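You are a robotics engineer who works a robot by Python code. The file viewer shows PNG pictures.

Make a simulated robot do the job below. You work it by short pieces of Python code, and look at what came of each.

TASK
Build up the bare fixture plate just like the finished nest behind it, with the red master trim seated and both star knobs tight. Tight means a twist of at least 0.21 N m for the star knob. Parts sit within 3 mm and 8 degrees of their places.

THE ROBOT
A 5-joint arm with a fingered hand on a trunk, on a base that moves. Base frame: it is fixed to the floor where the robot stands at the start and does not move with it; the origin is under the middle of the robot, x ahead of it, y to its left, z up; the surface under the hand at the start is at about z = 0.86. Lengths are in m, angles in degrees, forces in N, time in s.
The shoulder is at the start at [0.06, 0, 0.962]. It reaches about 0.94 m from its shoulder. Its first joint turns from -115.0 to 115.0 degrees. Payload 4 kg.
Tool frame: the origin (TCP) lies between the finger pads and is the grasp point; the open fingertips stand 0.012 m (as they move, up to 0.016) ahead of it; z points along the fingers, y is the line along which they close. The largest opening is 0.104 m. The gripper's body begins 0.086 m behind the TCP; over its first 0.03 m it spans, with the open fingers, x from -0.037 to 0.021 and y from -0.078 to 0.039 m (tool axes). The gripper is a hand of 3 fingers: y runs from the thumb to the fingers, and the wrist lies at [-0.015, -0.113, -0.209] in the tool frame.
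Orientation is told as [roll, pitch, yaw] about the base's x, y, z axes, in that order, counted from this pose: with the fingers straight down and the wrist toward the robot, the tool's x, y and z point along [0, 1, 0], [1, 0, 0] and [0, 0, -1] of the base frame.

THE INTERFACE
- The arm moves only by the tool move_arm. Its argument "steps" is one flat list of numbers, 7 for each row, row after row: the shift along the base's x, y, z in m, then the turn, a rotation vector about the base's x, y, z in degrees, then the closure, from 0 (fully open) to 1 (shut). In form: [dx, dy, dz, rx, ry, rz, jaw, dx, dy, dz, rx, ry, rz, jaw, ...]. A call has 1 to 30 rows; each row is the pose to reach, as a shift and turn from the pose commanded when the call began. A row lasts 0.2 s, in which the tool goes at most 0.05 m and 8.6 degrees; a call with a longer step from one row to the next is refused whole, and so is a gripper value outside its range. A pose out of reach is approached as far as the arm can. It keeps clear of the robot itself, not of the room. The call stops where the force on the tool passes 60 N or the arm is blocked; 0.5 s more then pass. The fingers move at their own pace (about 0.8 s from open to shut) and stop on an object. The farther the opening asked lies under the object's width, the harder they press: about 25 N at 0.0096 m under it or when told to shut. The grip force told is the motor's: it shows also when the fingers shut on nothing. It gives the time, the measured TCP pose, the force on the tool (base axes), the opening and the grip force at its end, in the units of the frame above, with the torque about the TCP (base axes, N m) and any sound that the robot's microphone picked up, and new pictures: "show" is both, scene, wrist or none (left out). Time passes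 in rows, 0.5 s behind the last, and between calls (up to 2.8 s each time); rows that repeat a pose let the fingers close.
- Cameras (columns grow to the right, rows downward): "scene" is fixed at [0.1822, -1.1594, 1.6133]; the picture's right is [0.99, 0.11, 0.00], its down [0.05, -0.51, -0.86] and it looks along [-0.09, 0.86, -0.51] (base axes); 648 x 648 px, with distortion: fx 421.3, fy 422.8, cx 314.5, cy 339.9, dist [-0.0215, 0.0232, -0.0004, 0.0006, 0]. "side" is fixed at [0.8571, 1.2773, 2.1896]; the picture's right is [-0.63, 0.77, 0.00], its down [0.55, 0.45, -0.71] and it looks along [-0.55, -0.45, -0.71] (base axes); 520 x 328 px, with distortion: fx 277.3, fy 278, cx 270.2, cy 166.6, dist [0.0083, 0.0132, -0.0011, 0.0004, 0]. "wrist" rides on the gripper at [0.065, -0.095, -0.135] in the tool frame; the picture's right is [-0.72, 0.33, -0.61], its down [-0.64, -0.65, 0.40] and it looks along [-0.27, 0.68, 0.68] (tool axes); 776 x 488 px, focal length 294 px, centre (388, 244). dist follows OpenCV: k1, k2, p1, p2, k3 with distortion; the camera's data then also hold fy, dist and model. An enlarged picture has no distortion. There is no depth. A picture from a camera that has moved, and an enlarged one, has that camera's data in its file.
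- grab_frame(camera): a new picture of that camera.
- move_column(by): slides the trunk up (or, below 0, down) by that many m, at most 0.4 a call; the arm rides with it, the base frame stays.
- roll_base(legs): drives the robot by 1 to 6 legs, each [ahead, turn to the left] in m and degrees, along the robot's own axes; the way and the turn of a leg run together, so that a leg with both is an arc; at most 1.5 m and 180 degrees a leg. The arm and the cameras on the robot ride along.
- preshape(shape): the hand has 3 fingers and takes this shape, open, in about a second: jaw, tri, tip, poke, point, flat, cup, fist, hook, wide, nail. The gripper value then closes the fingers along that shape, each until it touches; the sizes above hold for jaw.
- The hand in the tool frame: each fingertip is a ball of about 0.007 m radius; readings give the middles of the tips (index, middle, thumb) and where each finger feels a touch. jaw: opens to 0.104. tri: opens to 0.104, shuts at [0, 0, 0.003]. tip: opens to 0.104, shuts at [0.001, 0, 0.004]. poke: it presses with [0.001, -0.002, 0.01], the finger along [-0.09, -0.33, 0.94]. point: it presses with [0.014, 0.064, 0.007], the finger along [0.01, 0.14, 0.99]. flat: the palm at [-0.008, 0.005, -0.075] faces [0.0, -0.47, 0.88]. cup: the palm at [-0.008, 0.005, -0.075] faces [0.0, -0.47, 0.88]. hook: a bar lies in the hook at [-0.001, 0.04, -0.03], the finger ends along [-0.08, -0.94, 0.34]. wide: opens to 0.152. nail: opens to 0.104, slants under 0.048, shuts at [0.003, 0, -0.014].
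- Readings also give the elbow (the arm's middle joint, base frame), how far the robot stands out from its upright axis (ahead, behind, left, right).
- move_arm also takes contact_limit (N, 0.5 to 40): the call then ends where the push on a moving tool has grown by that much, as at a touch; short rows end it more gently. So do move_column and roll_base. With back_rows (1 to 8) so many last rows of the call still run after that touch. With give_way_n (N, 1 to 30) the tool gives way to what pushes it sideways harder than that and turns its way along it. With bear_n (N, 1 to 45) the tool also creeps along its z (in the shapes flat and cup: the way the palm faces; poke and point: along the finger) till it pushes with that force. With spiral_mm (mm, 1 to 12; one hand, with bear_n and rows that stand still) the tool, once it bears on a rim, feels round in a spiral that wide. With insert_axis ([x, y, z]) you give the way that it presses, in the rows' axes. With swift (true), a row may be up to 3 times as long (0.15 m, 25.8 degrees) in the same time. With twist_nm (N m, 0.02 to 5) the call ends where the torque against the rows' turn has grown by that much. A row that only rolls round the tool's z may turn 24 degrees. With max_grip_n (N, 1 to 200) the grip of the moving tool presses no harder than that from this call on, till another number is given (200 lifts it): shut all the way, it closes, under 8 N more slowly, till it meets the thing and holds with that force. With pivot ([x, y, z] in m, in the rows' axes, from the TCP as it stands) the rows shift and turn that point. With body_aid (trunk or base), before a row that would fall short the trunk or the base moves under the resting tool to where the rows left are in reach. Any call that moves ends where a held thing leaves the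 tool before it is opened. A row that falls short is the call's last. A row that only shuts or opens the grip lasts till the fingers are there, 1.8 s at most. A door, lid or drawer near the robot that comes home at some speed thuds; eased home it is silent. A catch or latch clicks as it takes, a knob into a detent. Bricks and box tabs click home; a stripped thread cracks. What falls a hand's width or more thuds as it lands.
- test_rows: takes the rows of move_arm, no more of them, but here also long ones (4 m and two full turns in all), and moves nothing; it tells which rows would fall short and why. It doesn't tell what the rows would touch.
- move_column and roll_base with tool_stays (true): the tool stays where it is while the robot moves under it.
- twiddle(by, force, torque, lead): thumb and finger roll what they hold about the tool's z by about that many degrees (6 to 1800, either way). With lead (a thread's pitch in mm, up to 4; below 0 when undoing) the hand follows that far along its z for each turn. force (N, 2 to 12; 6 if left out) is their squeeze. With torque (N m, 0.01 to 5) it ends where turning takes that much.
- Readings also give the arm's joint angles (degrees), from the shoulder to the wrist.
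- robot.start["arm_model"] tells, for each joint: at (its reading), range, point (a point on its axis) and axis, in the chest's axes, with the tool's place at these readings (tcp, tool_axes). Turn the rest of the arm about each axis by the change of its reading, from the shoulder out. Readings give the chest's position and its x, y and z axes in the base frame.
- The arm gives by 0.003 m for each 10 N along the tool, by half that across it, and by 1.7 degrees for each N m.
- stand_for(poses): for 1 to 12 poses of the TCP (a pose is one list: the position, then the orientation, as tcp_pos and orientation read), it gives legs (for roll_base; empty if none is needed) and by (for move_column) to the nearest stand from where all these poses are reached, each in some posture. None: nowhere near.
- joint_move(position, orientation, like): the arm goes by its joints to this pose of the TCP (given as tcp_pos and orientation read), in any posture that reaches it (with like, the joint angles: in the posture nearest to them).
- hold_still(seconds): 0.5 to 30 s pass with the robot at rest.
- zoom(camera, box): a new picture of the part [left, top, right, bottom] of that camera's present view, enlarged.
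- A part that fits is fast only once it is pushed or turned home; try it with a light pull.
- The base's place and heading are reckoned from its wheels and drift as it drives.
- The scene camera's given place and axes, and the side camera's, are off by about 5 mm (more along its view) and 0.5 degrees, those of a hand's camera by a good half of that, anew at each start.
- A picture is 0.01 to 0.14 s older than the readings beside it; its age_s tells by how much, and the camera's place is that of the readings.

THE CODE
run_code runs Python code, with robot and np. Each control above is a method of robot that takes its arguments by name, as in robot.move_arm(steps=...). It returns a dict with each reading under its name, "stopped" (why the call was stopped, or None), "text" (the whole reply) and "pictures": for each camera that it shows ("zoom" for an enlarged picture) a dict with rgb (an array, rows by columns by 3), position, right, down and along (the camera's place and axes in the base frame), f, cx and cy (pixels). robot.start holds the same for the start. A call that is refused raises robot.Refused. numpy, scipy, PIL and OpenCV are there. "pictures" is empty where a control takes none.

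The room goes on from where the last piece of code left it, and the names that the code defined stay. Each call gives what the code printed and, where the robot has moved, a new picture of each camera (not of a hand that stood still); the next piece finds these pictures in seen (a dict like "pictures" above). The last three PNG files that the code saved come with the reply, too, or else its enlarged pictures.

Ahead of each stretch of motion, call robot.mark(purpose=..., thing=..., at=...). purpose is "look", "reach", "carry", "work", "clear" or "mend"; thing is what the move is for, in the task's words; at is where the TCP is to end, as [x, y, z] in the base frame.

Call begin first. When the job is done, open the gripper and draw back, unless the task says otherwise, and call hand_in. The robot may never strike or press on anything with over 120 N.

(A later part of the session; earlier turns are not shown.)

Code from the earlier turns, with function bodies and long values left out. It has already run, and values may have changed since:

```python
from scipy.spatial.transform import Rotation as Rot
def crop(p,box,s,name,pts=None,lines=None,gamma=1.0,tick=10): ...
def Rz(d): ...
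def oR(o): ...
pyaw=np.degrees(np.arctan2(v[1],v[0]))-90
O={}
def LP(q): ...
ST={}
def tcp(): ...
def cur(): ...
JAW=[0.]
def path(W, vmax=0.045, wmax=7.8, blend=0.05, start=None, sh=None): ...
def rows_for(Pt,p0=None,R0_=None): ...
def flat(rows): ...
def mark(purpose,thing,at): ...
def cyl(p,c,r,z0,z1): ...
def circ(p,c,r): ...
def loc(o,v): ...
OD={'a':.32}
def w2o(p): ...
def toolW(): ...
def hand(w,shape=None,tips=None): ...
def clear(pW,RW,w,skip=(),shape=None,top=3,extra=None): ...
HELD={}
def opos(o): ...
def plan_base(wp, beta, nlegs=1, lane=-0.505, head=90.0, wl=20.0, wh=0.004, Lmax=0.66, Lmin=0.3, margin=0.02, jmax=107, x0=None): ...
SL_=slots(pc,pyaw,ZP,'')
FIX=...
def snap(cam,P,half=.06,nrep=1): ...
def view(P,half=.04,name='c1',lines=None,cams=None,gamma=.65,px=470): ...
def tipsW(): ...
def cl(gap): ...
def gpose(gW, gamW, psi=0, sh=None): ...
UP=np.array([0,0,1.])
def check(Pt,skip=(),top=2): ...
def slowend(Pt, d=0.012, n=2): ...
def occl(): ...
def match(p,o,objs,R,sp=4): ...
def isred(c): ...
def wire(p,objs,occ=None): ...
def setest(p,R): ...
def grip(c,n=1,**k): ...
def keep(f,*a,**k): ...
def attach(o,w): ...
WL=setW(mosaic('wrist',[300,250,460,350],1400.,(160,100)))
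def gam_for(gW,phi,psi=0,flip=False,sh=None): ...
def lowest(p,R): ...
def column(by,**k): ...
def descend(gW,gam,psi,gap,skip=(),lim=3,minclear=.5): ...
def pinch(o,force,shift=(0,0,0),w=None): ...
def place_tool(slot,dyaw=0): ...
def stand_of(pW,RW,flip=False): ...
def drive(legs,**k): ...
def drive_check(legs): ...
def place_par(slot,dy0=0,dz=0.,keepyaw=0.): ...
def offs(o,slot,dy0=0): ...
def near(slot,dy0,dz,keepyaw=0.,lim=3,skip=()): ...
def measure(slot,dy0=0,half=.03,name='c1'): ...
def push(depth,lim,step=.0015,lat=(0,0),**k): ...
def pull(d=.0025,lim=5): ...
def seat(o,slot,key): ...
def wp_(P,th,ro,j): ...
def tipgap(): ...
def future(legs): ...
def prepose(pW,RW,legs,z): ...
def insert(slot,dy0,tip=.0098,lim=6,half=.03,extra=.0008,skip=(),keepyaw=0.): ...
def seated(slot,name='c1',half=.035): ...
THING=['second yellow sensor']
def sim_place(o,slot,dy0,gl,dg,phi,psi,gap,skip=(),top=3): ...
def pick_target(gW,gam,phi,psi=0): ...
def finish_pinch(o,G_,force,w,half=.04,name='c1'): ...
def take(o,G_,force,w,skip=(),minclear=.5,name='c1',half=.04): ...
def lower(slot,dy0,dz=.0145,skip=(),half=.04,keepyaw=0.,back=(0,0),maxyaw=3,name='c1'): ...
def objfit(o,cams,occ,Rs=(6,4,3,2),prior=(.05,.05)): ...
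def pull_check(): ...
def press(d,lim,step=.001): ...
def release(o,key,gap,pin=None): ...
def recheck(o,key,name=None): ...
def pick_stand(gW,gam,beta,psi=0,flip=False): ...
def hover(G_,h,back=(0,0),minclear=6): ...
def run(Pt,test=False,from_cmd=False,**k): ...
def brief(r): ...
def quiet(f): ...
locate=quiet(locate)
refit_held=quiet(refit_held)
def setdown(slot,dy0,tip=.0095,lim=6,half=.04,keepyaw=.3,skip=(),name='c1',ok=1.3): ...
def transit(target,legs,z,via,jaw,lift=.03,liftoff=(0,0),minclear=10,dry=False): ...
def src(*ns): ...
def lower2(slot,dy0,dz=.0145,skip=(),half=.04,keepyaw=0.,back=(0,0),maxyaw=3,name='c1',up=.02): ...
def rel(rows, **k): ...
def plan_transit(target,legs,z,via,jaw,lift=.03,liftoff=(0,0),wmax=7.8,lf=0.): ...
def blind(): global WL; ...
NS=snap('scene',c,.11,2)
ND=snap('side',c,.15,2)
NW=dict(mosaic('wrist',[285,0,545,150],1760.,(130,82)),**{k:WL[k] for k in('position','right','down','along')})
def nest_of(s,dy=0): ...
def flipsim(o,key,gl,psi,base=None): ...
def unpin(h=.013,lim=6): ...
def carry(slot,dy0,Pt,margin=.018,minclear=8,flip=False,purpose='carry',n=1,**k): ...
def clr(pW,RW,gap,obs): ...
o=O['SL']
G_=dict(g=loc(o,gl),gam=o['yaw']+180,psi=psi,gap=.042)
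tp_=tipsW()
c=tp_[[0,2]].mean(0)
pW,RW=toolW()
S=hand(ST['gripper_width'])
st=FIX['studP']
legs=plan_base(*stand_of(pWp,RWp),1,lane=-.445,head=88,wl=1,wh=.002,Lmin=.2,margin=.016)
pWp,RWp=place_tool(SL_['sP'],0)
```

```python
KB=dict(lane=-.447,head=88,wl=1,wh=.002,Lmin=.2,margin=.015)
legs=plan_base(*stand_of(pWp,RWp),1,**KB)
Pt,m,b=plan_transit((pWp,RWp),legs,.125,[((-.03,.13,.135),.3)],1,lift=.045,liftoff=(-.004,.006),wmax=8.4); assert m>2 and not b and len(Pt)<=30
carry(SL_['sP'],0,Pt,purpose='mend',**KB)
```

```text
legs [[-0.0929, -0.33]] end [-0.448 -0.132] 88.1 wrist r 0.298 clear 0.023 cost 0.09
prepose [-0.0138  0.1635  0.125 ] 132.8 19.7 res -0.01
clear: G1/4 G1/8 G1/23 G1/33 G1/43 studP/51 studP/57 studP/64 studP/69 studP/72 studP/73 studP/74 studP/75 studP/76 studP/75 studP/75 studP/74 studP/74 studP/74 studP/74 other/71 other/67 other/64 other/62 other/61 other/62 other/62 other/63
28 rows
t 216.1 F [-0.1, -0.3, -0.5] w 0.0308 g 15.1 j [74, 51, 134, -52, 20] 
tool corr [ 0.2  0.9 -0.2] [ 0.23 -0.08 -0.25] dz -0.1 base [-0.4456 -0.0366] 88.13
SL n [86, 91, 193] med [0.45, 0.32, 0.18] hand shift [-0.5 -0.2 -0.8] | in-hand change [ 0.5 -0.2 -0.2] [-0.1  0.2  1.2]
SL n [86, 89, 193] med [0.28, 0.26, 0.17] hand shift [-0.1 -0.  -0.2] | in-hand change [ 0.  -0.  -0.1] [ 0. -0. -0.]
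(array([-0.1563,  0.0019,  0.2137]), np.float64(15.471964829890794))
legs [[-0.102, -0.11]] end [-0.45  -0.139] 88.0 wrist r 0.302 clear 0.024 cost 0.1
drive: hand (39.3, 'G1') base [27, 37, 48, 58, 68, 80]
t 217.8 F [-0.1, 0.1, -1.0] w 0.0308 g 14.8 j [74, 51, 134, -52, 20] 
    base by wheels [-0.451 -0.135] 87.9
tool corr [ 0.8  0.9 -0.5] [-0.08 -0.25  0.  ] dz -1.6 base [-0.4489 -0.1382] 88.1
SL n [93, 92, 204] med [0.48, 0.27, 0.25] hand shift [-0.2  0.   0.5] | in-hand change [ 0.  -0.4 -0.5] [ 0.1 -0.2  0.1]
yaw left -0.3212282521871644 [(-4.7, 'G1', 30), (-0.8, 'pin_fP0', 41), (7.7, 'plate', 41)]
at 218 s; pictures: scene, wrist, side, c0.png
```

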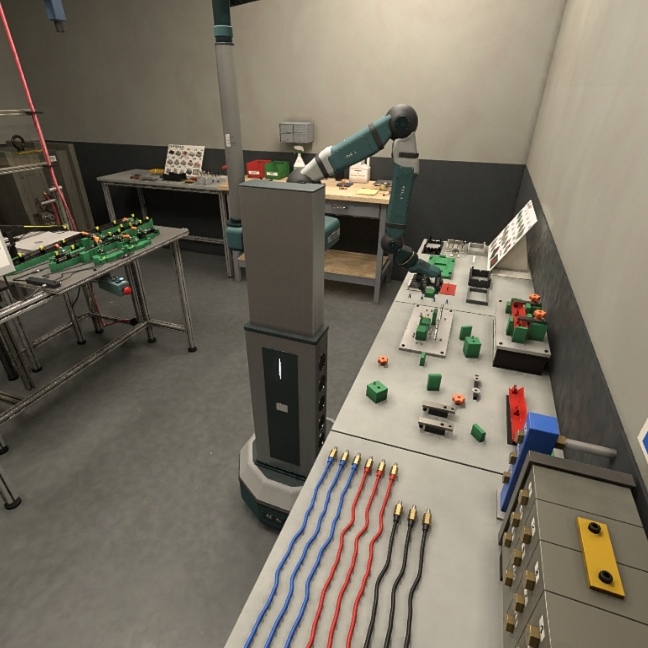

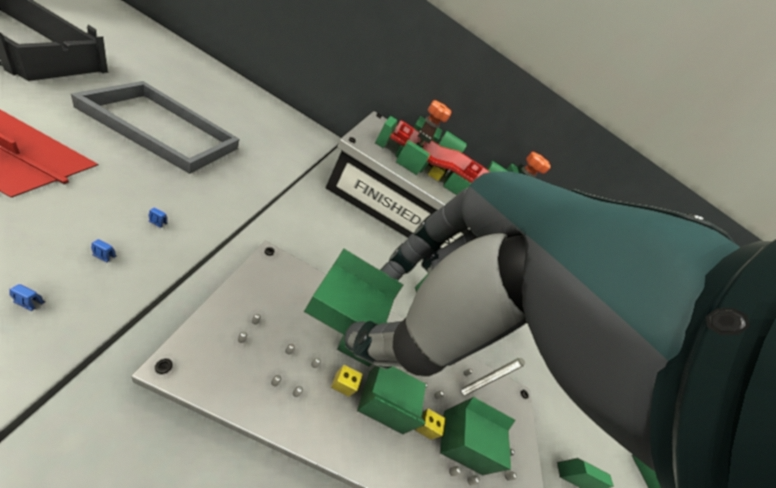

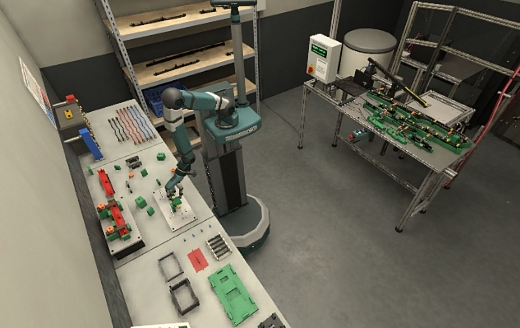

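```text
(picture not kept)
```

```python
d=lower2(SL_['sP'],0,back=(-.002,.005),maxyaw=1.5)
pW,RW=toolW(); S=hand(HELD['w']+.002); c=LP([.005,.06,.068])
view(c,.04,'c2',lambda c_:[circ(c_,pW+RW@s[:3],s[3]) for s in S[[0,3,6,9,22,25,28,30,33]]]+wire(c_,[O['G1']]))
```

```text
yaw left -0.32
clear: G1/26 G1/9 G1/9 G1/9 G1/7 G1/5 G1/3
t 219.4 F [-0.8, 0.2, 0.0] w 0.0305 g 14.7 j [73, 66, 124, -57, 19] 
[[0.0002, 0.0209, 0.0042], [-0.009, -0.0028, -0.0586], [0.0004, -0.0229, 0.0034]]
tool corr [0.2 1.6 0.8] [ 0.29 -0.16 -0.08] dz -0.4 base [-0.449  -0.1364] 88.02
SL n [82, 86, 208] med [0.35, 0.23, 0.31] hand shift [-0.2  0.1 -0.3] | in-hand change [-0.6  0.1  0.2] [-0.  -0.4 -0.8]
off slot mm [ 0.5  1.2 14.6] yaw 0.3 lean u,v [-0.2  0.5]
SL n [82, 86, 208] med [0.24, 0.25, 0.31] hand shift [-0.1  0.  -0.1] | in-hand change [ 0. -0. -0.] [ 0. -0. -0.]
off slot mm [ 0.4  1.2 14.6] yaw 0.3 lean u,v [-0.2  0.5]
at 219 s; pictures: scene, wrist, side, c0.png, c1.png, c2.png
```

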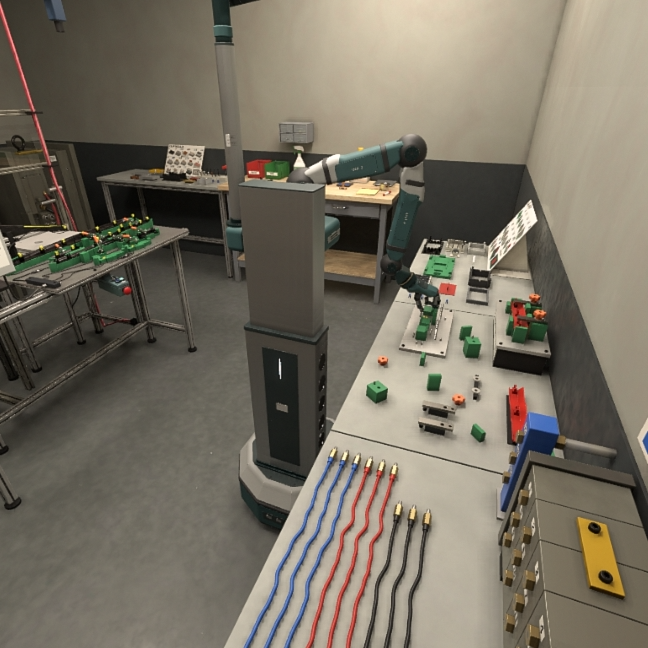

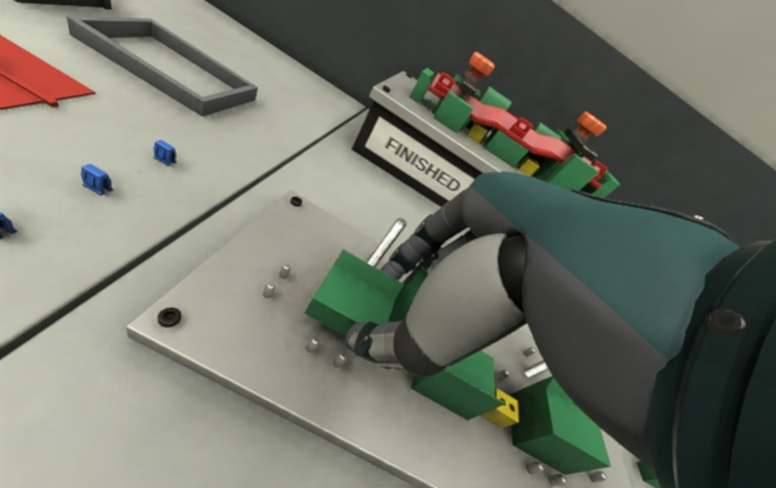

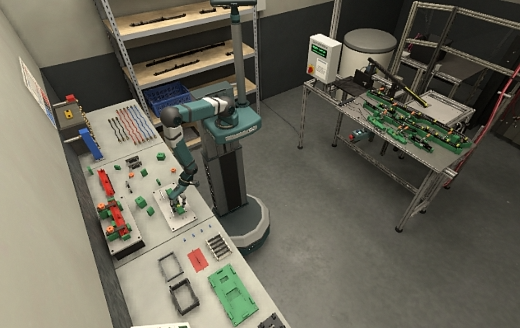

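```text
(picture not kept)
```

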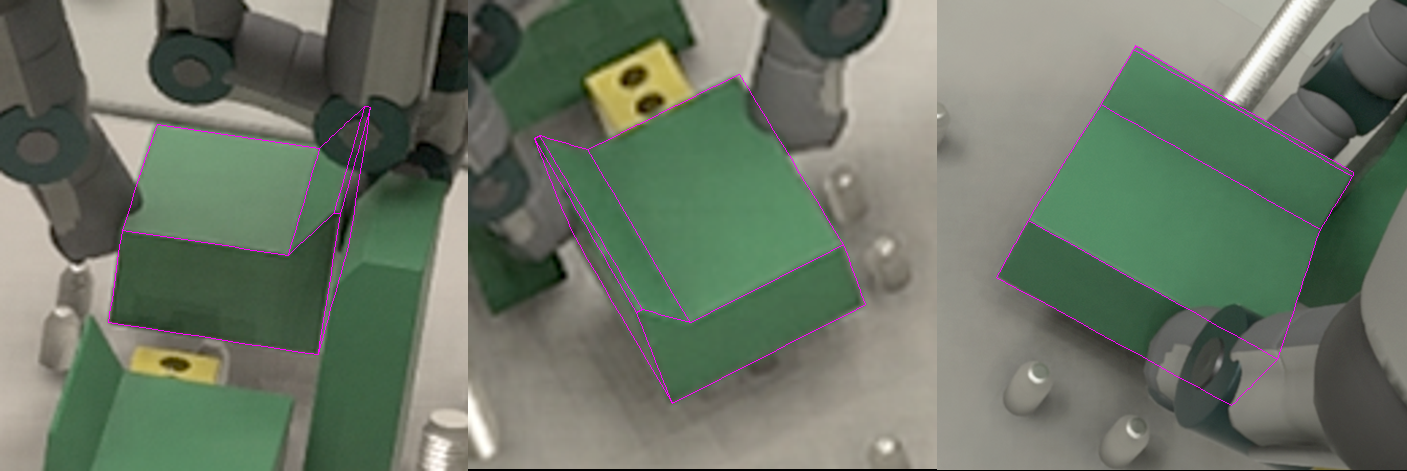

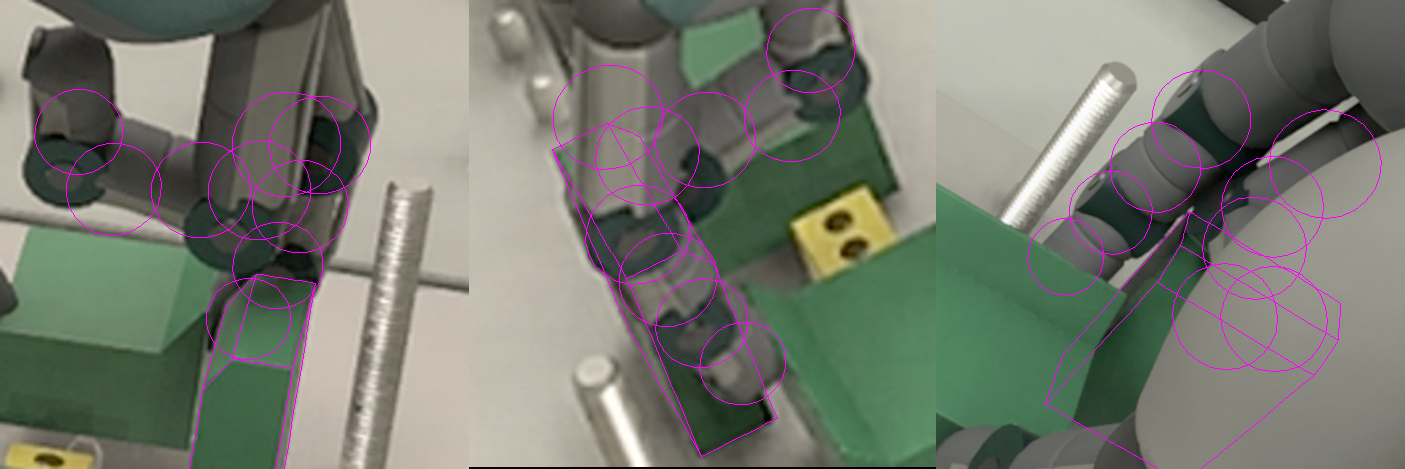

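```python
r=near(SL_['sP'],0,.0095,.5); d=measure(SL_['sP'],0,.04,None); assert np.hypot(d[0],d[1])<1.3
r=push(d[2]*1e-3-.0035,3.5,lat=(-d[0]*.8e-3,-d[1]*.8e-3)); d=measure(SL_['sP'],0,.04,'c1')
```

```text
clear: G1/3 G1/2
yaw left -0.4
t 220.2 F [0.6, 1.5, -0.4] w 0.0305 g 14.7 j [73, 66, 124, -58, 20] 
tool corr [ 0.5 -0.8  0.4] [ 0.02 -0.13  0.14] dz -0.3 base [-0.4483 -0.1381] 88.16
SL n [71, 85, 208] med [0.28, 0.21, 0.31] hand shift [-0.1 -0.  -0.1] | in-hand change [ 0.2  0.  -0. ] [0.  0.4 0.1]
off slot mm [ 0.3 -1.1  9.7] yaw -0.1 lean u,v [-0.  -0.2]
t 221.9 F [0.6, 2.1, 2.5] w 0.0305 g 14.8 j [73, 67, 123, -58, 19] STOP stopped in row 5: the force on the tool changed by as much as was aske
tool corr [-0.6  0.6 -0. ] [ 0.52 -0.19  0.1 ] dz -0.4 base [-0.449  -0.1381] 88.26
SL n [58, 87, 256] med [0.28, 0.41, 0.37] hand shift [-0.2  0.2 -0.4] | in-hand change [ 1.9  0.4 -0.2] [-0.2  4.   0.7]
off slot mm [-0.  -0.1  6.1] yaw -0.0 lean u,v [-0.3 -3.9]
at 222 s; pictures: scene, wrist, side, c0.png, c1.png
```

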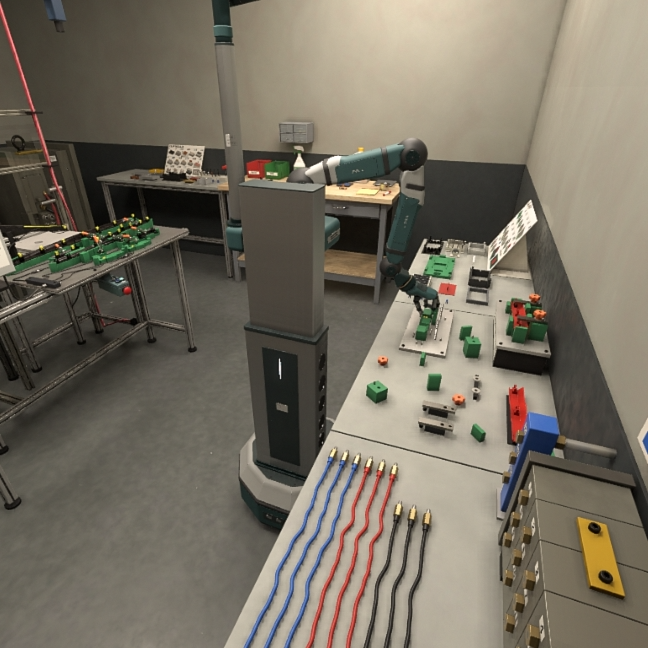

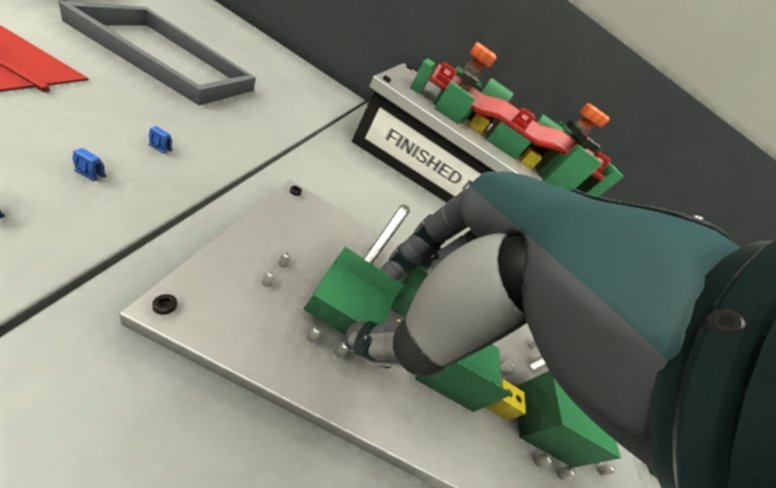

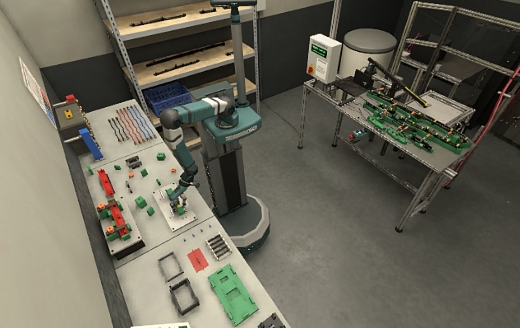

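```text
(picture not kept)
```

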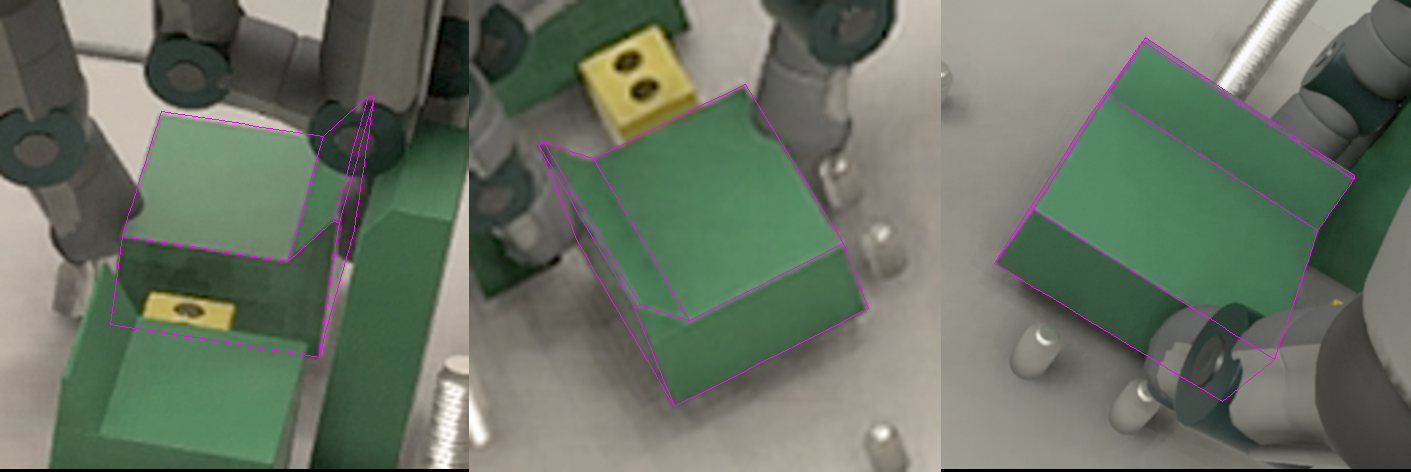

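```python
mark('clear',THING[0],tcp()[0]+UP*.05); o_=dict(o)
r=rel([(0,.0005,.0008,cl(.041))]*3); HELD.clear(); 
o.update(z=SL_['sP']['z']+.002,rx=0,ry=0); locate(False,Rs=(10,5,3,2))
cams=[snap('scene',opos(o)+UP*.01,.04),snap('side',opos(o)+UP*.01,.04),WL]; objfit(o,cams,[x for x in occl() if x is not o],Rs=(12,8,5,3,2)); offs(o,SL_['sP'])
view(loc(o,[0,0,.01]),.04,'c1',lambda c:wire(c,[o]),cams=cams);
```

```text
t 222.7 F [-0.9, 0.4, 0.7] w 0.0373 g 0.2 j [73, 67, 124, -58, 20] 
tool corr [-0.5 -0.3  2.3] [ 0.52 -0.08  0.03] dz 1.5 base [-0.4484 -0.14  ] 88.27
SL n [79, 87, 206] med [0.45, 0.35, 0.24] hand shift [-0.3  0.2 -0.4]
off slot mm [0.1 0.  0.2] yaw -0.6 lean u,v [0.3 0.1]
at 223 s; pictures: scene, wrist, side, c0.png, c1.png
```

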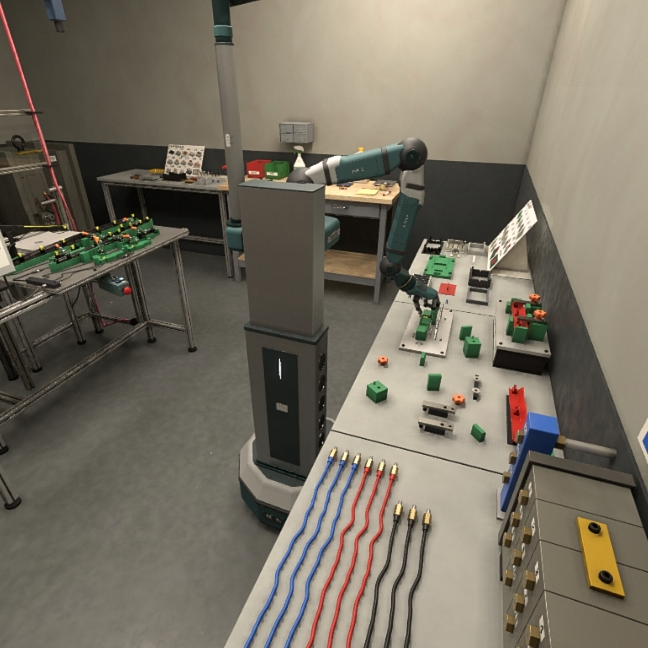

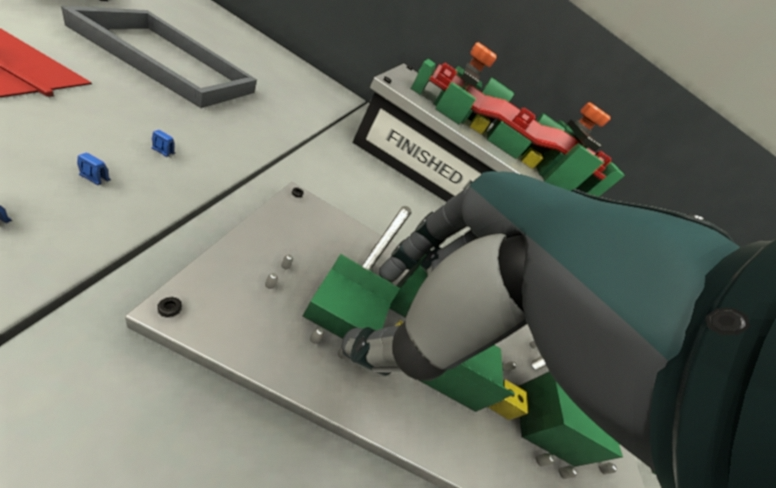

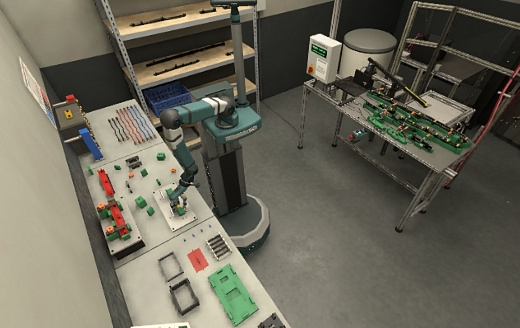

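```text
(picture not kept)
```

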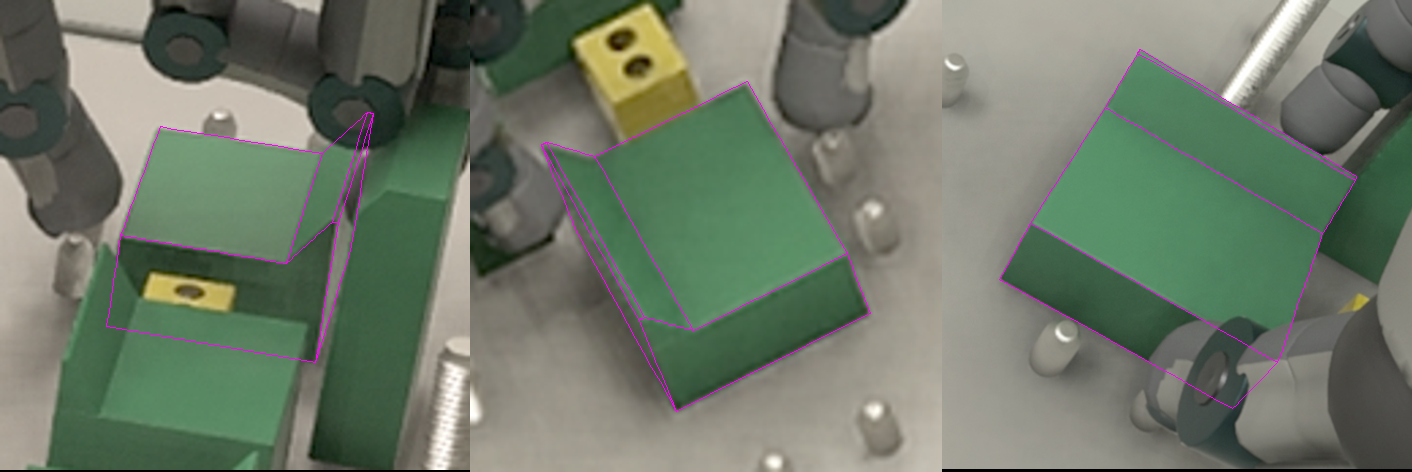

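```python
o.update(z=SL_['sP']['z'],rx=0,ry=0); o=O['SM']; THING[0]='middle support'
gl=np.array([0,-.001,.018]); G_=dict(g=loc(o,gl),gam=o['yaw'],psi=0,gap=.048)
p,th,ro,phi=gpose(G_['g'],G_['gam'],0); print(phi,ro,clear(*pick_target(G_['g'],G_['gam'],phi,0),.048,skip=('SM',)),sim_place(o,SL_['sM'],0,gl,0,phi,0,.044))
c0=cur(); j=cl(G_['gap']); s0=np.r_[c0[:3]+UP*.004,c0[3:],JAW[0]]
Pt=np.r_[[s0],slowend(path([wp_(c0[:3]+UP*.062+Rz(pyaw-OD['a'])@[-.004,.003,0],*c0[3:],JAW[0]),wp_(p+UP*.068,th,ro,j),wp_(p+UP*.028,th,ro,j)],vmax=.035,blend=.03,start=s0))]; m,b=check(Pt); assert m>1 and not b
mark('mend',THING[0],p); r=run(Pt); locate(False,Rs=(10,5,3,2)); r=take(o,G_,15,.0347)
pWp,RWp=place_tool(SL_['sM'],0); print(stand_of(pWp,RWp,True),clear(pWp,RWp,.044,skip=('SM',),top=4))
KB=dict(lane=-.447,head=88,wl=1,wh=.002,Lmin=.2,margin=.015,Lmax=.62); legs=plan_base(*stand_of(pWp,RWp,True),1,**KB)
```

```text
5.731314538187951 9.468279348315411 [(11.6, 'plate', 0), (14.4, 'G1', 8), (22.6, 'table', 0)] [(10.4, 'G1', 48), (11.6, 'plate', 0), (22.6, 'table', 0)]
clear: G1/2 G1/7 studP/23 G1/29 G1/27 G1/15 SM/13 SM/11
t 224.9 F [-0.4, 0.0, -0.2] w 0.0465 g 0.0 j [81, 58, 126, -41, 9] 
tool corr [ 0.7 -1.2 -0.8] [-0.02 -0.01 -0.18] dz 0.3 base [-0.4486 -0.1396] 88.1
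clear: SM/7 SM/6 SM/6 SM/6
t 226.4 F [-0.3, -0.2, 0.7] w 0.0465 g 0.0 j [81, 63, 123, -43, 9] 
tool corr [-0.6  1.5  0.2] [ 0.19 -0.05  0.03] dz 0.5 base [-0.4491 -0.1383] 88.13
pinch off target [-1.4  0.8 -0.1]
t 228.1 F [0.3, 0.1, 0.5] w 0.0301 g 14.8 j [81, 63, 122, -43, 9] 
    tips [[0.001, 0.0207, 0.0043], [-0.0077, -0.0037, -0.053], [-0.0002, -0.0228, 0.0027]]
tool corr [-0.2  0.7 -0.4] [ 0.16 -0.14  0.12] dz 0.1 base [-0.4489 -0.1385] 88.25
SM n [93, 82, 206] med [0.3, 0.63, 0.2] hand shift [ 0.1  0.  -0.1] | in-hand change [-0.5  0.2 -0.7] [0.2 0.5 0. ]
tips in part [[ 21.2   1.   16.5]
 [-22.3  -0.2  17.9]]
(array([0.0979, 0.0339, 0.2396]), np.float64(6.646425350376603)) [(11.1, 'plate', 0), (11.6, 'G1', 48), (22.1, 'table', 0), (22.4, 'pin_bN1', 40)]
legs [[0.0491, 0.01]] end [-0.447 -0.089] 88.3 wrist r 0.547 clear 0.048 cost 0.05
at 228 s; pictures: scene, wrist, side, c0.png, c1.png
```

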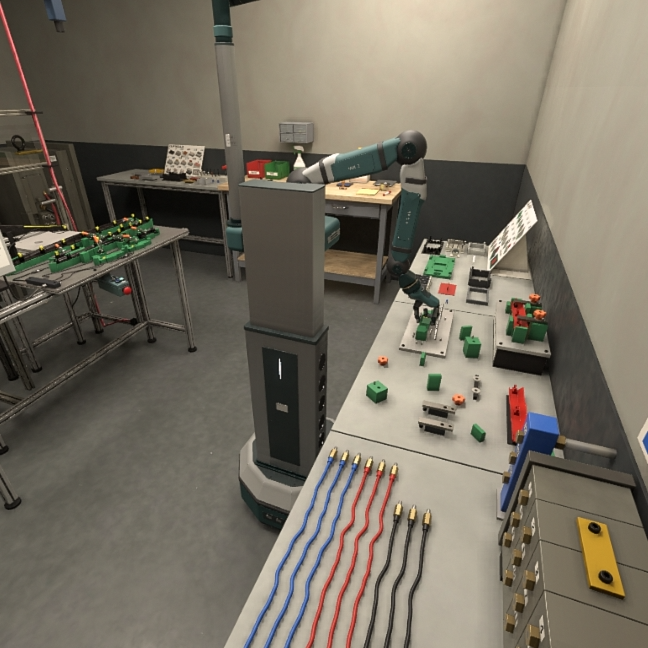

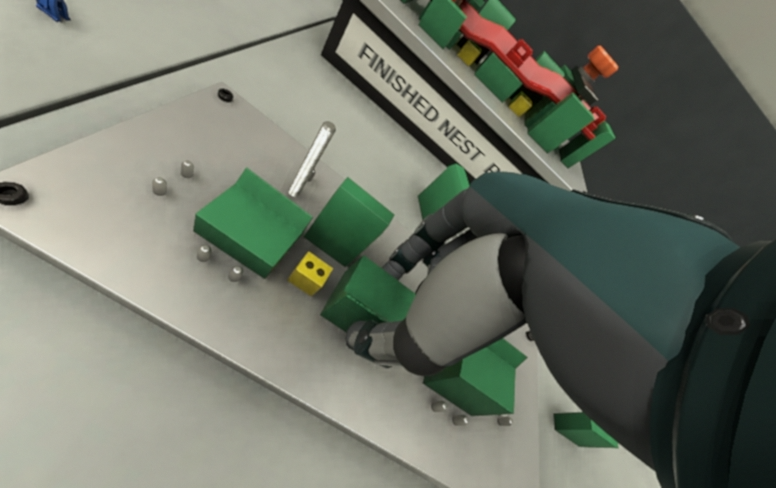

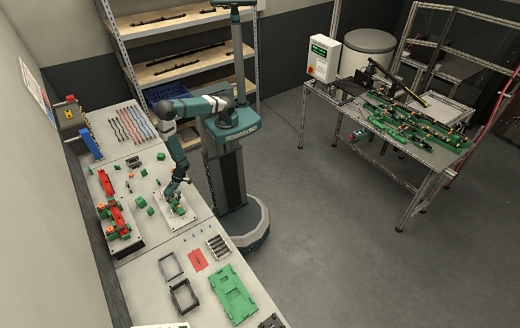

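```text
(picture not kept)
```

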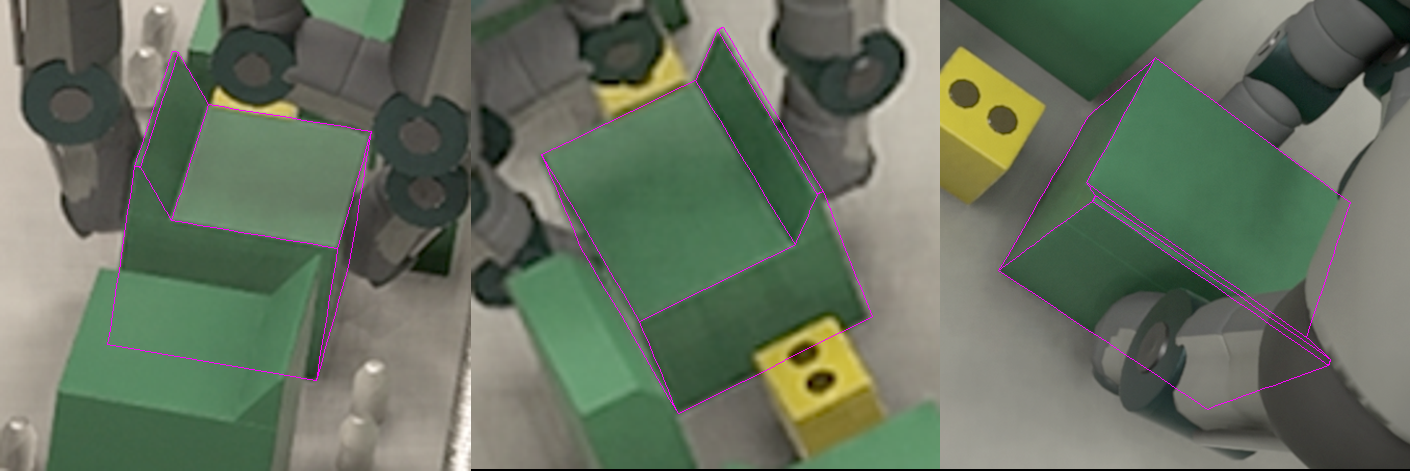

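```python
mark('mend',THING[0],w2o(pWp)); r=rel([(0,0,z) for z in(.003,.006,.009,.013,.018)],contact_limit=7); assert not r['stopped']
locate(False,Rs=(10,5,3,2)); refit_held(name=None); refit_held(name=None); offs(o,SL_['sM'],180)
pWp,RWp=place_tool(SL_['sM'],0); legs=plan_base(*stand_of(pWp,RWp,True),1,**KB)
Pt,m,b=plan_transit((pWp,RWp),legs,.125,[((-.035,-.012,.135),.3)],1,lift=.045,liftoff=(-.004,0),wmax=8.4); print([ (j['range']) for j in robot.start['arm_model']['joints']] if 'joints' in robot.start['arm_model'] else robot.start['arm_model'])
```

```text
t 229.5 F [0.0, -0.4, 0.2] w 0.0302 g 14.9 j [81, 60, 125, -42, 9] 
tool corr [ 0.9 -0.3  0.7] [ 0.16 -0.13 -0.08] dz 0.7 base [-0.4484 -0.1381] 88.16
SM n [113, 99, 205] med [0.2, 0.52, 0.24] hand shift [ 0.   0.  -0.1] | in-hand change [-0.1  0.1  0.1] [-0.   0.  -0.6]
SM n [113, 99, 205] med [0.2, 0.49, 0.24] hand shift [ 0.   0.  -0.1] | in-hand change [ 0. -0. -0.] [0. 0. 0.]
off slot mm [ 0.7 -0.  18.9] yaw 0.7 lean u,v [ 0.2 -0.4]
legs [[0.0531, 0.06]] end [-0.447 -0.085] 88.2 wrist r 0.546 clear 0.045 cost 0.05
prepose [-0.0173 -0.0533  0.125 ] 217.3 -171.4 res -0.0
clear: G1/3 G1/6 G1/21 G1/28 G1/34 G1/41 G1/48 G1/53 G1/58 G1/60 G1/62 G1/62 G1/63 studN/60 studN/57 studN/55 studN/52 studN/51 studN/50 studN/49 studN/49 studN/48 studN/43 studN/39 studN/34 studN/32 studN/31
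27 rows
{'at': [33.91, 28.94, 0.0, 38.41, 0.0, 75.65, 0.38], 'range': [[-112.0, 112.0], [-18.0, 155.0], [0.0, 0.0], [2.0, 147.0], [0.0, 0.0], [-115.0, 115.0], [-172.0, 172.0]], 'point': [[0.06, 0.0, -0.0999], [0.06, 0.0, 0.0001], [0.1009, -0.0275, 0.0892], [0.2234, -0.1099, 0.279], [0.2984, -0.1603, 0.3572], [0.4831, -0.2844, 0.4501], [0.518, -0.3079, 0.3942]], 'axis': [[0.0, 0.0, -1.0], [0.5579, 0.8299, 0.0], [0.0, 0.0, 0.0], [0.5579, 0.8299, 0.0], [0.0, 0.0, 0.0], [0.5579, 0.8299, 0.0], [0.4995, -0.3358, -0.7986]], 'slides': [False, False, False, False, False, False, False], 'tcp': [0.5859, -0.335, 0.2409], 'tool_axes': [[0.5623, 0.8269, 0.004], [0.8269, -0.5623, 0.0001], [0.0023, 0.0033, -1.0]]}
at 229 s; pictures: scene, wrist, side, c0.png
```

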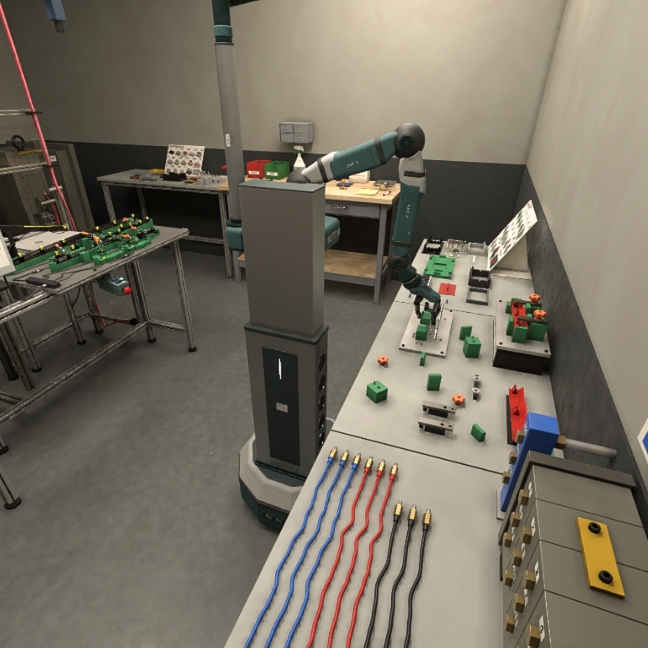

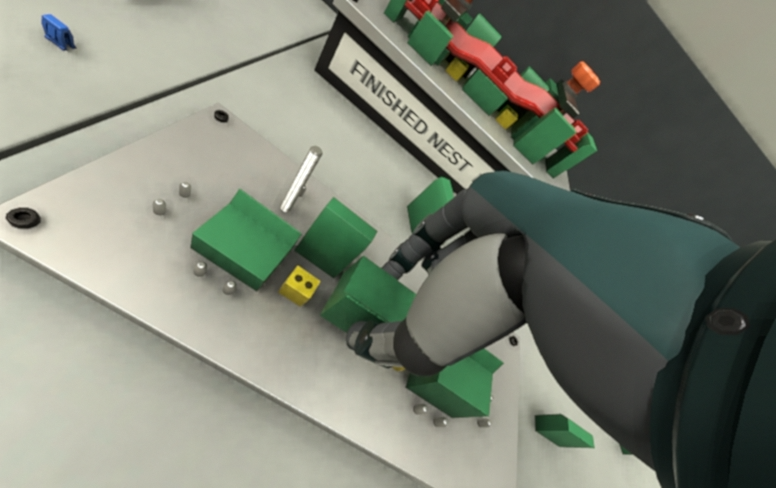

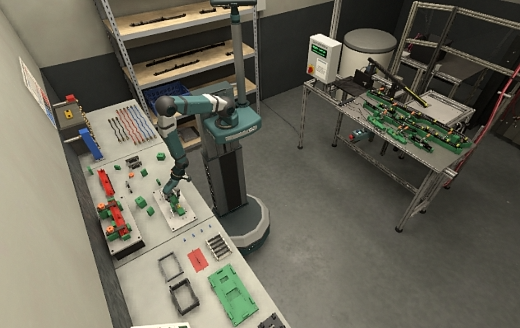

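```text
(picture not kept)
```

```python
LEAN=[0.,0.]
def place_tool(slot,dyaw=0):
    Ro=Rot.from_rotvec(Rz(pyaw)@np.radians([-LEAN[1],LEAN[0],0])).as_matrix()@Rz(slot['yaw']+dyaw); RW=Ro@HELD['R'].T; pW=opos(slot)-RW@HELD['p']; return pW,RW
LEAN[1]=1.2
pWp,RWp=place_tool(SL_['sM'],0); legs=plan_base(*stand_of(pWp,RWp,True),1,**KB)
Pt,m,b=plan_transit((pWp,RWp),legs,.125,[((-.035,-.012,.135),.3)],1,lift=.045,liftoff=(-.004,0),wmax=8.4); assert m>1 and not b and -170<Pt[-1][4]<-165
print(robot.test_rows(steps=flat(rows_for(Pt)))['text'][:200])
carry(SL_['sM'],0,Pt,flip=True,purpose='mend',**KB); print(place_par(SL_['sM'],0,.0145))
```

```text
legs [[0.0428, 0.07]] end [-0.447 -0.095] 88.2 wrist r 0.548 clear 0.051 cost 0.04
prepose [-0.0169 -0.0426  0.125 ] 217.4 -169.4 res 0.0
clear: G1/3 G1/6 G1/21 G1/28 G1/34 G1/41 G1/48 G1/54 G1/58 G1/60 G1/62 G1/62 G1/62 G1/61 studN/59 studN/57 studN/55 studN/54 studN/54 studN/54 studN/54 studN/50 studN/45 studN/40 studN/36 studN/34 studN/33
27 rows
every row is in reach
fingertips at the last pose, as now bent (base frame): [[0.417, 0.158, 0.982], [0.444, 0.166, 1.042], [0.459, 0.146, 0.983]]
t 236.0 F [-0.4, -0.3, 0.2] w 0.0286 g 14.7 j [81, 62, 84, 72, -170] 
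tool corr [-0.4 -3.   0.4] [0.06 0.63 0.02] dz 1.0 base [-0.4484 -0.1412] 88.18
SM n [132, 87, 187] med [0.44, 0.43, 0.36] hand shift [-0.1  0.2 -0. ] | in-hand change [0.6 0.6 0.6] [-0.4  0.2  1.5]
SM n [134, 87, 189] med [0.43, 0.35, 0.31] hand shift [-0.1  0.1 -0.1] | in-hand change [ 0. -0. -0.] [ 0.1 -0.   0. ]
(array([0.0967, 0.0404, 0.2402]), np.float64(9.0003173550449))
legs [[0.0354, 0.07]] end [-0.447 -0.105] 88.2 wrist r 0.549 clear 0.058 cost 0.04
drive: hand (35.2, 'studN') base [76, 72, 69, 65, 61, 58]
t 237.4 F [0.9, 0.1, -0.4] w 0.0284 g 15.1 j [81, 62, 84, 72, -170] 
    base by wheels [-0.447 -0.105] 88.2
tool corr [-0.6 -0.3  1.5] [-0.03  0.09  0.4 ] dz 2.4 base [-0.448 -0.106] 88.26
SM n [129, 90, 182] med [0.46, 0.46, 0.4] hand shift [ 0.2  0.1 -0.2] | in-hand change [-1.2 -0.2 -0.3] [-0.3 -0.9 -0. ]
yaw left -1.1846782925258565 [(9.6, 'G1', 49), (11.3, 'plate', 0), (22.3, 'table', 0)]
(array([0.4532, 0.198 , 0.9062]), np.float64(216.97145831920074), np.float64(-168.18292950230673), -1.1846782925258565)
at 237 s; pictures: scene, wrist, side, c0.png
```

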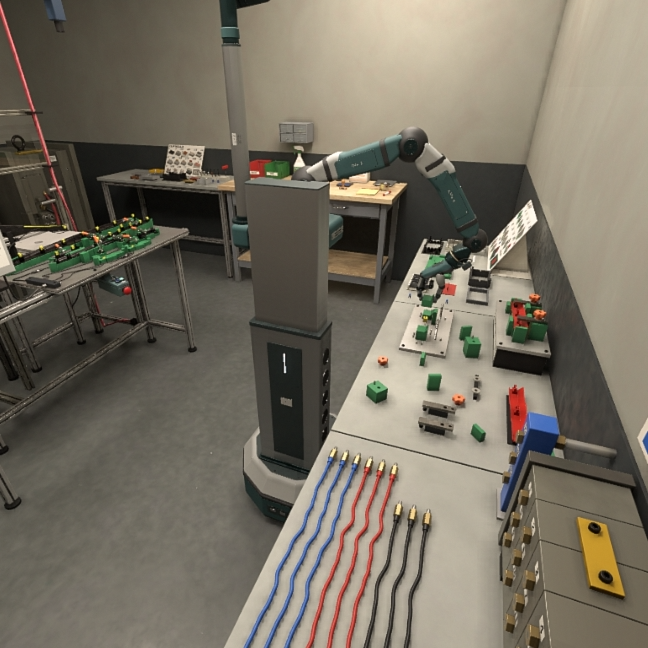

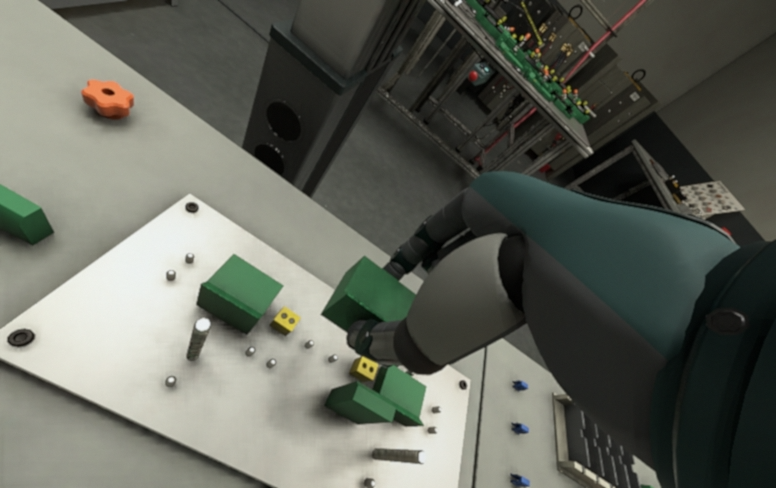

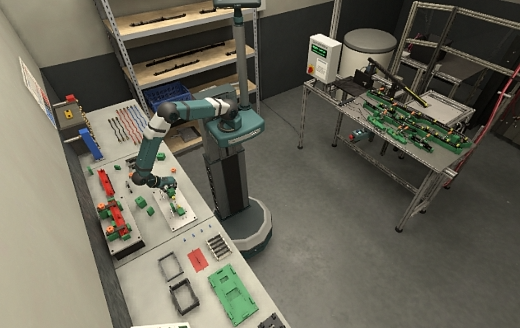

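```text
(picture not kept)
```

```python
LEAN[1]=.4; print(place_par(SL_['sM'],0,.0145))
d=lower2(SL_['sM'],0,back=(-.003,-.002),maxyaw=1.5,name=None)
ok=setdown(SL_['sM'],0,keepyaw=.3); print(ok)
```

```text
(array([0.4531, 0.1977, 0.9062]), np.float64(216.85928769069733), np.float64(-169.50184569564948), -0.2660283517194329)
yaw left -0.27
clear: G1/28 G1/10 G1/7 G1/7 G1/6 G1/4 G1/3
t 239.7 F [-0.2, -0.1, -0.7] w 0.0282 g 14.7 j [80, 73, 77, 67, -170] 
[[-0.0005, 0.0204, 0.0038], [-0.0079, -0.002, -0.0599], [-0.0004, -0.023, 0.003]]
tool corr [ 0.2  1.5 -1.6] [0.26 0.77 0.03] dz 0.7 base [-0.4482 -0.1039] 88.29
SM n [110, 85, 173] med [0.65, 0.43, 0.4] hand shift [-0.  -0.  -0.2] | in-hand change [-0.   0.1 -0.1] [-0.5 -0.1  0. ]
off slot mm [-0.1  1.4 13.2] yaw -0.5 lean u,v [0.5 0.4]
SM n [110, 85, 171] med [0.63, 0.42, 0.4] hand shift [-0.1  0.  -0.1] | in-hand change [ 0.  -0.1 -0.1] [ 0. -0.  0.]
off slot mm [-0.1  1.4 13.2] yaw -0.5 lean u,v [0.5 0.4]
clear: G1/3 G1/3
yaw left -0.8
t 240.5 F [0.3, 0.5, -0.6] w 0.0282 g 15.1 j [80, 73, 77, 66, -170] 
tool corr [0.1 0.1 0.6] [0.29 0.68 0.11] dz 1.0 base [-0.448  -0.1046] 88.4
SM n [107, 84, 167] med [0.6, 0.42, 0.37] hand shift [-0.1  0.1 -0.1] | in-hand change [-0. -0. -0.] [ 0. -0.  0.]
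off slot mm [-0.1  0.1 10.5] yaw -0.5 lean u,v [0.1 0.2]
t 242.6 F [-0.5, -0.4, 4.0] w 0.0286 g 14.8 j [80, 75, 75, 66, -170] 
    err [-1.1 -0.9  2.4] [ 0.1  0.2 -0. ]
tool corr [ 1.4  0.7 -0.8] [-0.05  0.07 -0.18] dz 0.1 base [-0.4473 -0.1025] 88.22
SM n [102, 67, 156] med [0.56, 0.43, 0.27] hand shift [ 0.1  0.  -0.1] | in-hand change [-0.3  0.3 -0.2] [-0.6 -0.1 -1.2]
off slot mm [ 0.1  0.3 -0.1] yaw 0.4 lean u,v [1.  0.1]
True
at 243 s; pictures: scene, wrist, side, c0.png, c1.png
```

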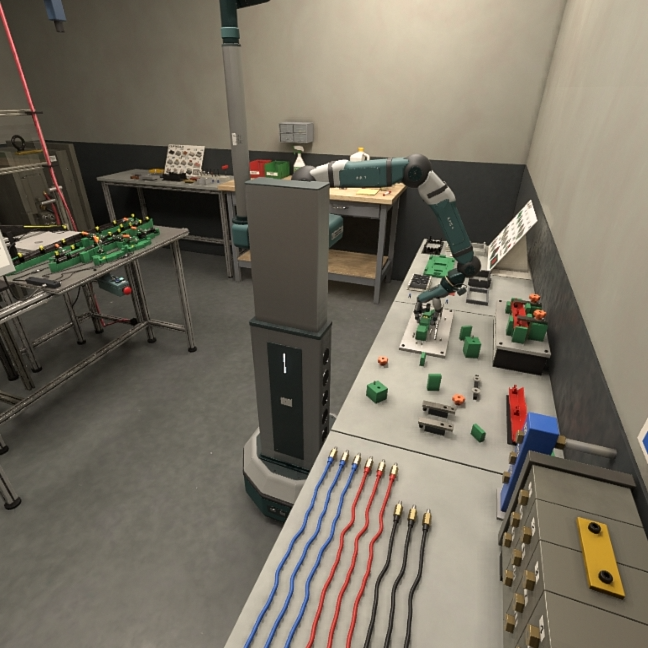

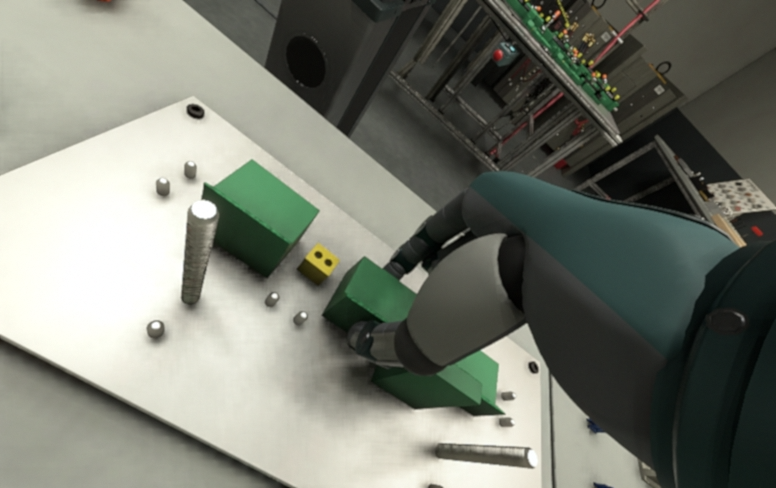

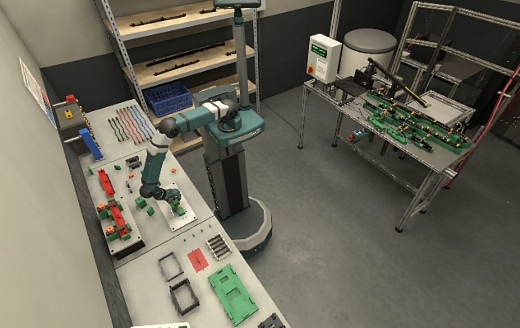

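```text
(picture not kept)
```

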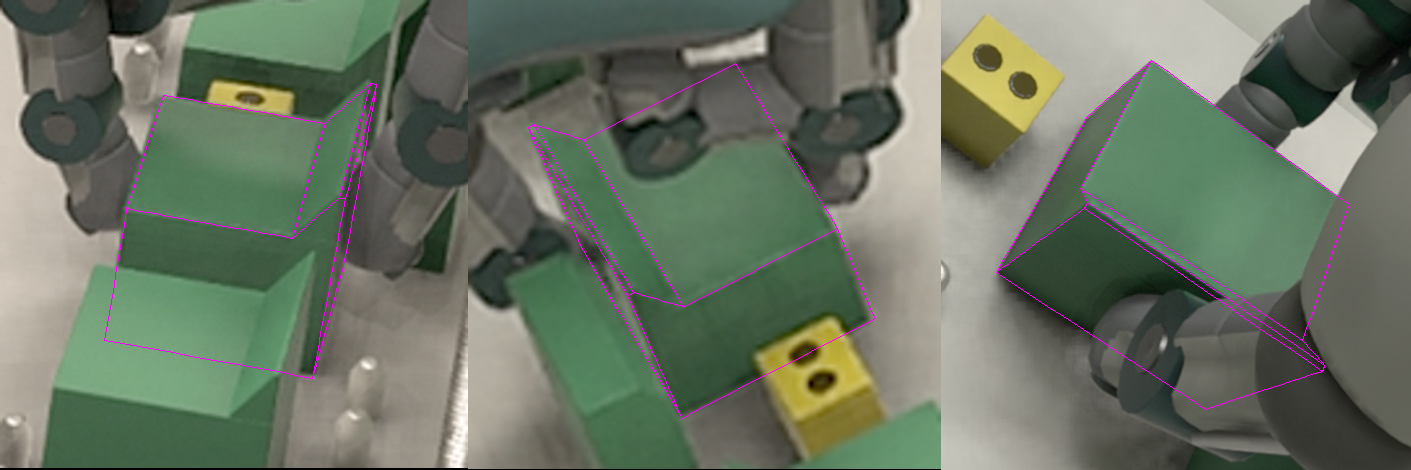

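```python
LEAN[:]=[0,0]; release(o,'sM',.045); locate(False,Rs=(10,5,3,2)); recheck(o,'sM')
ob=[nest_of(s) for s in SL_.values()]; print([(k,s['k'],round(s['h']*1e3,1),round(s['yaw']-pyaw)) for k,s in SL_.items()])
crop(NS,[100,150,600,620],2.2,'c1',lines=wire(NS,ob),gamma=.7,tick=0); crop(ND,[100,60,480,480],2.5,'c2',lines=wire(ND,ob),gamma=.7,tick=0); crop(NW,[0,0,1558,760],.87,'c3',lines=wire(NW,ob),gamma=.6,tick=0)
```

```text
t 243.4 F [0.7, -0.4, -0.5] w 0.0403 g 0.0 j [80, 75, 75, 66, -170] 
tool corr [-0.2 -0.1  0. ] [-0.01  0.12  0.01] dz 0.1 base [-0.4471 -0.1025] 88.23
SM n [115, 64, 178] med [0.39, 0.72, 0.24] hand shift [ 0.2  0.  -0.1]
off slot mm [ 0.4  0.2 -0.1] yaw 0.9 lean u,v [-0.3  0. ]
[('eP', 'guide', 31.5, -90), ('eN', 'guide', 51.5, 90), ('fP', 'guide', 31.5, 0), ('fN', 'guide', 51.5, 0), ('bP', 'guide', 51.5, 180), ('bN', 'guide', 51.5, 180), ('sP', 'sup', 17.4, 180), ('sM', 'sup', 25.4, 180), ('sN', 'sup', 33.4, 180), ('cP', 'box', 37.4, 0), ('cN', 'box', 53.4, 0), ('yP', 'box', 16.5, 0), ('yN', 'box', 16.5, 0)]
at 243 s; pictures: scene, wrist, side, c1.png, c2.png, c3.png
```

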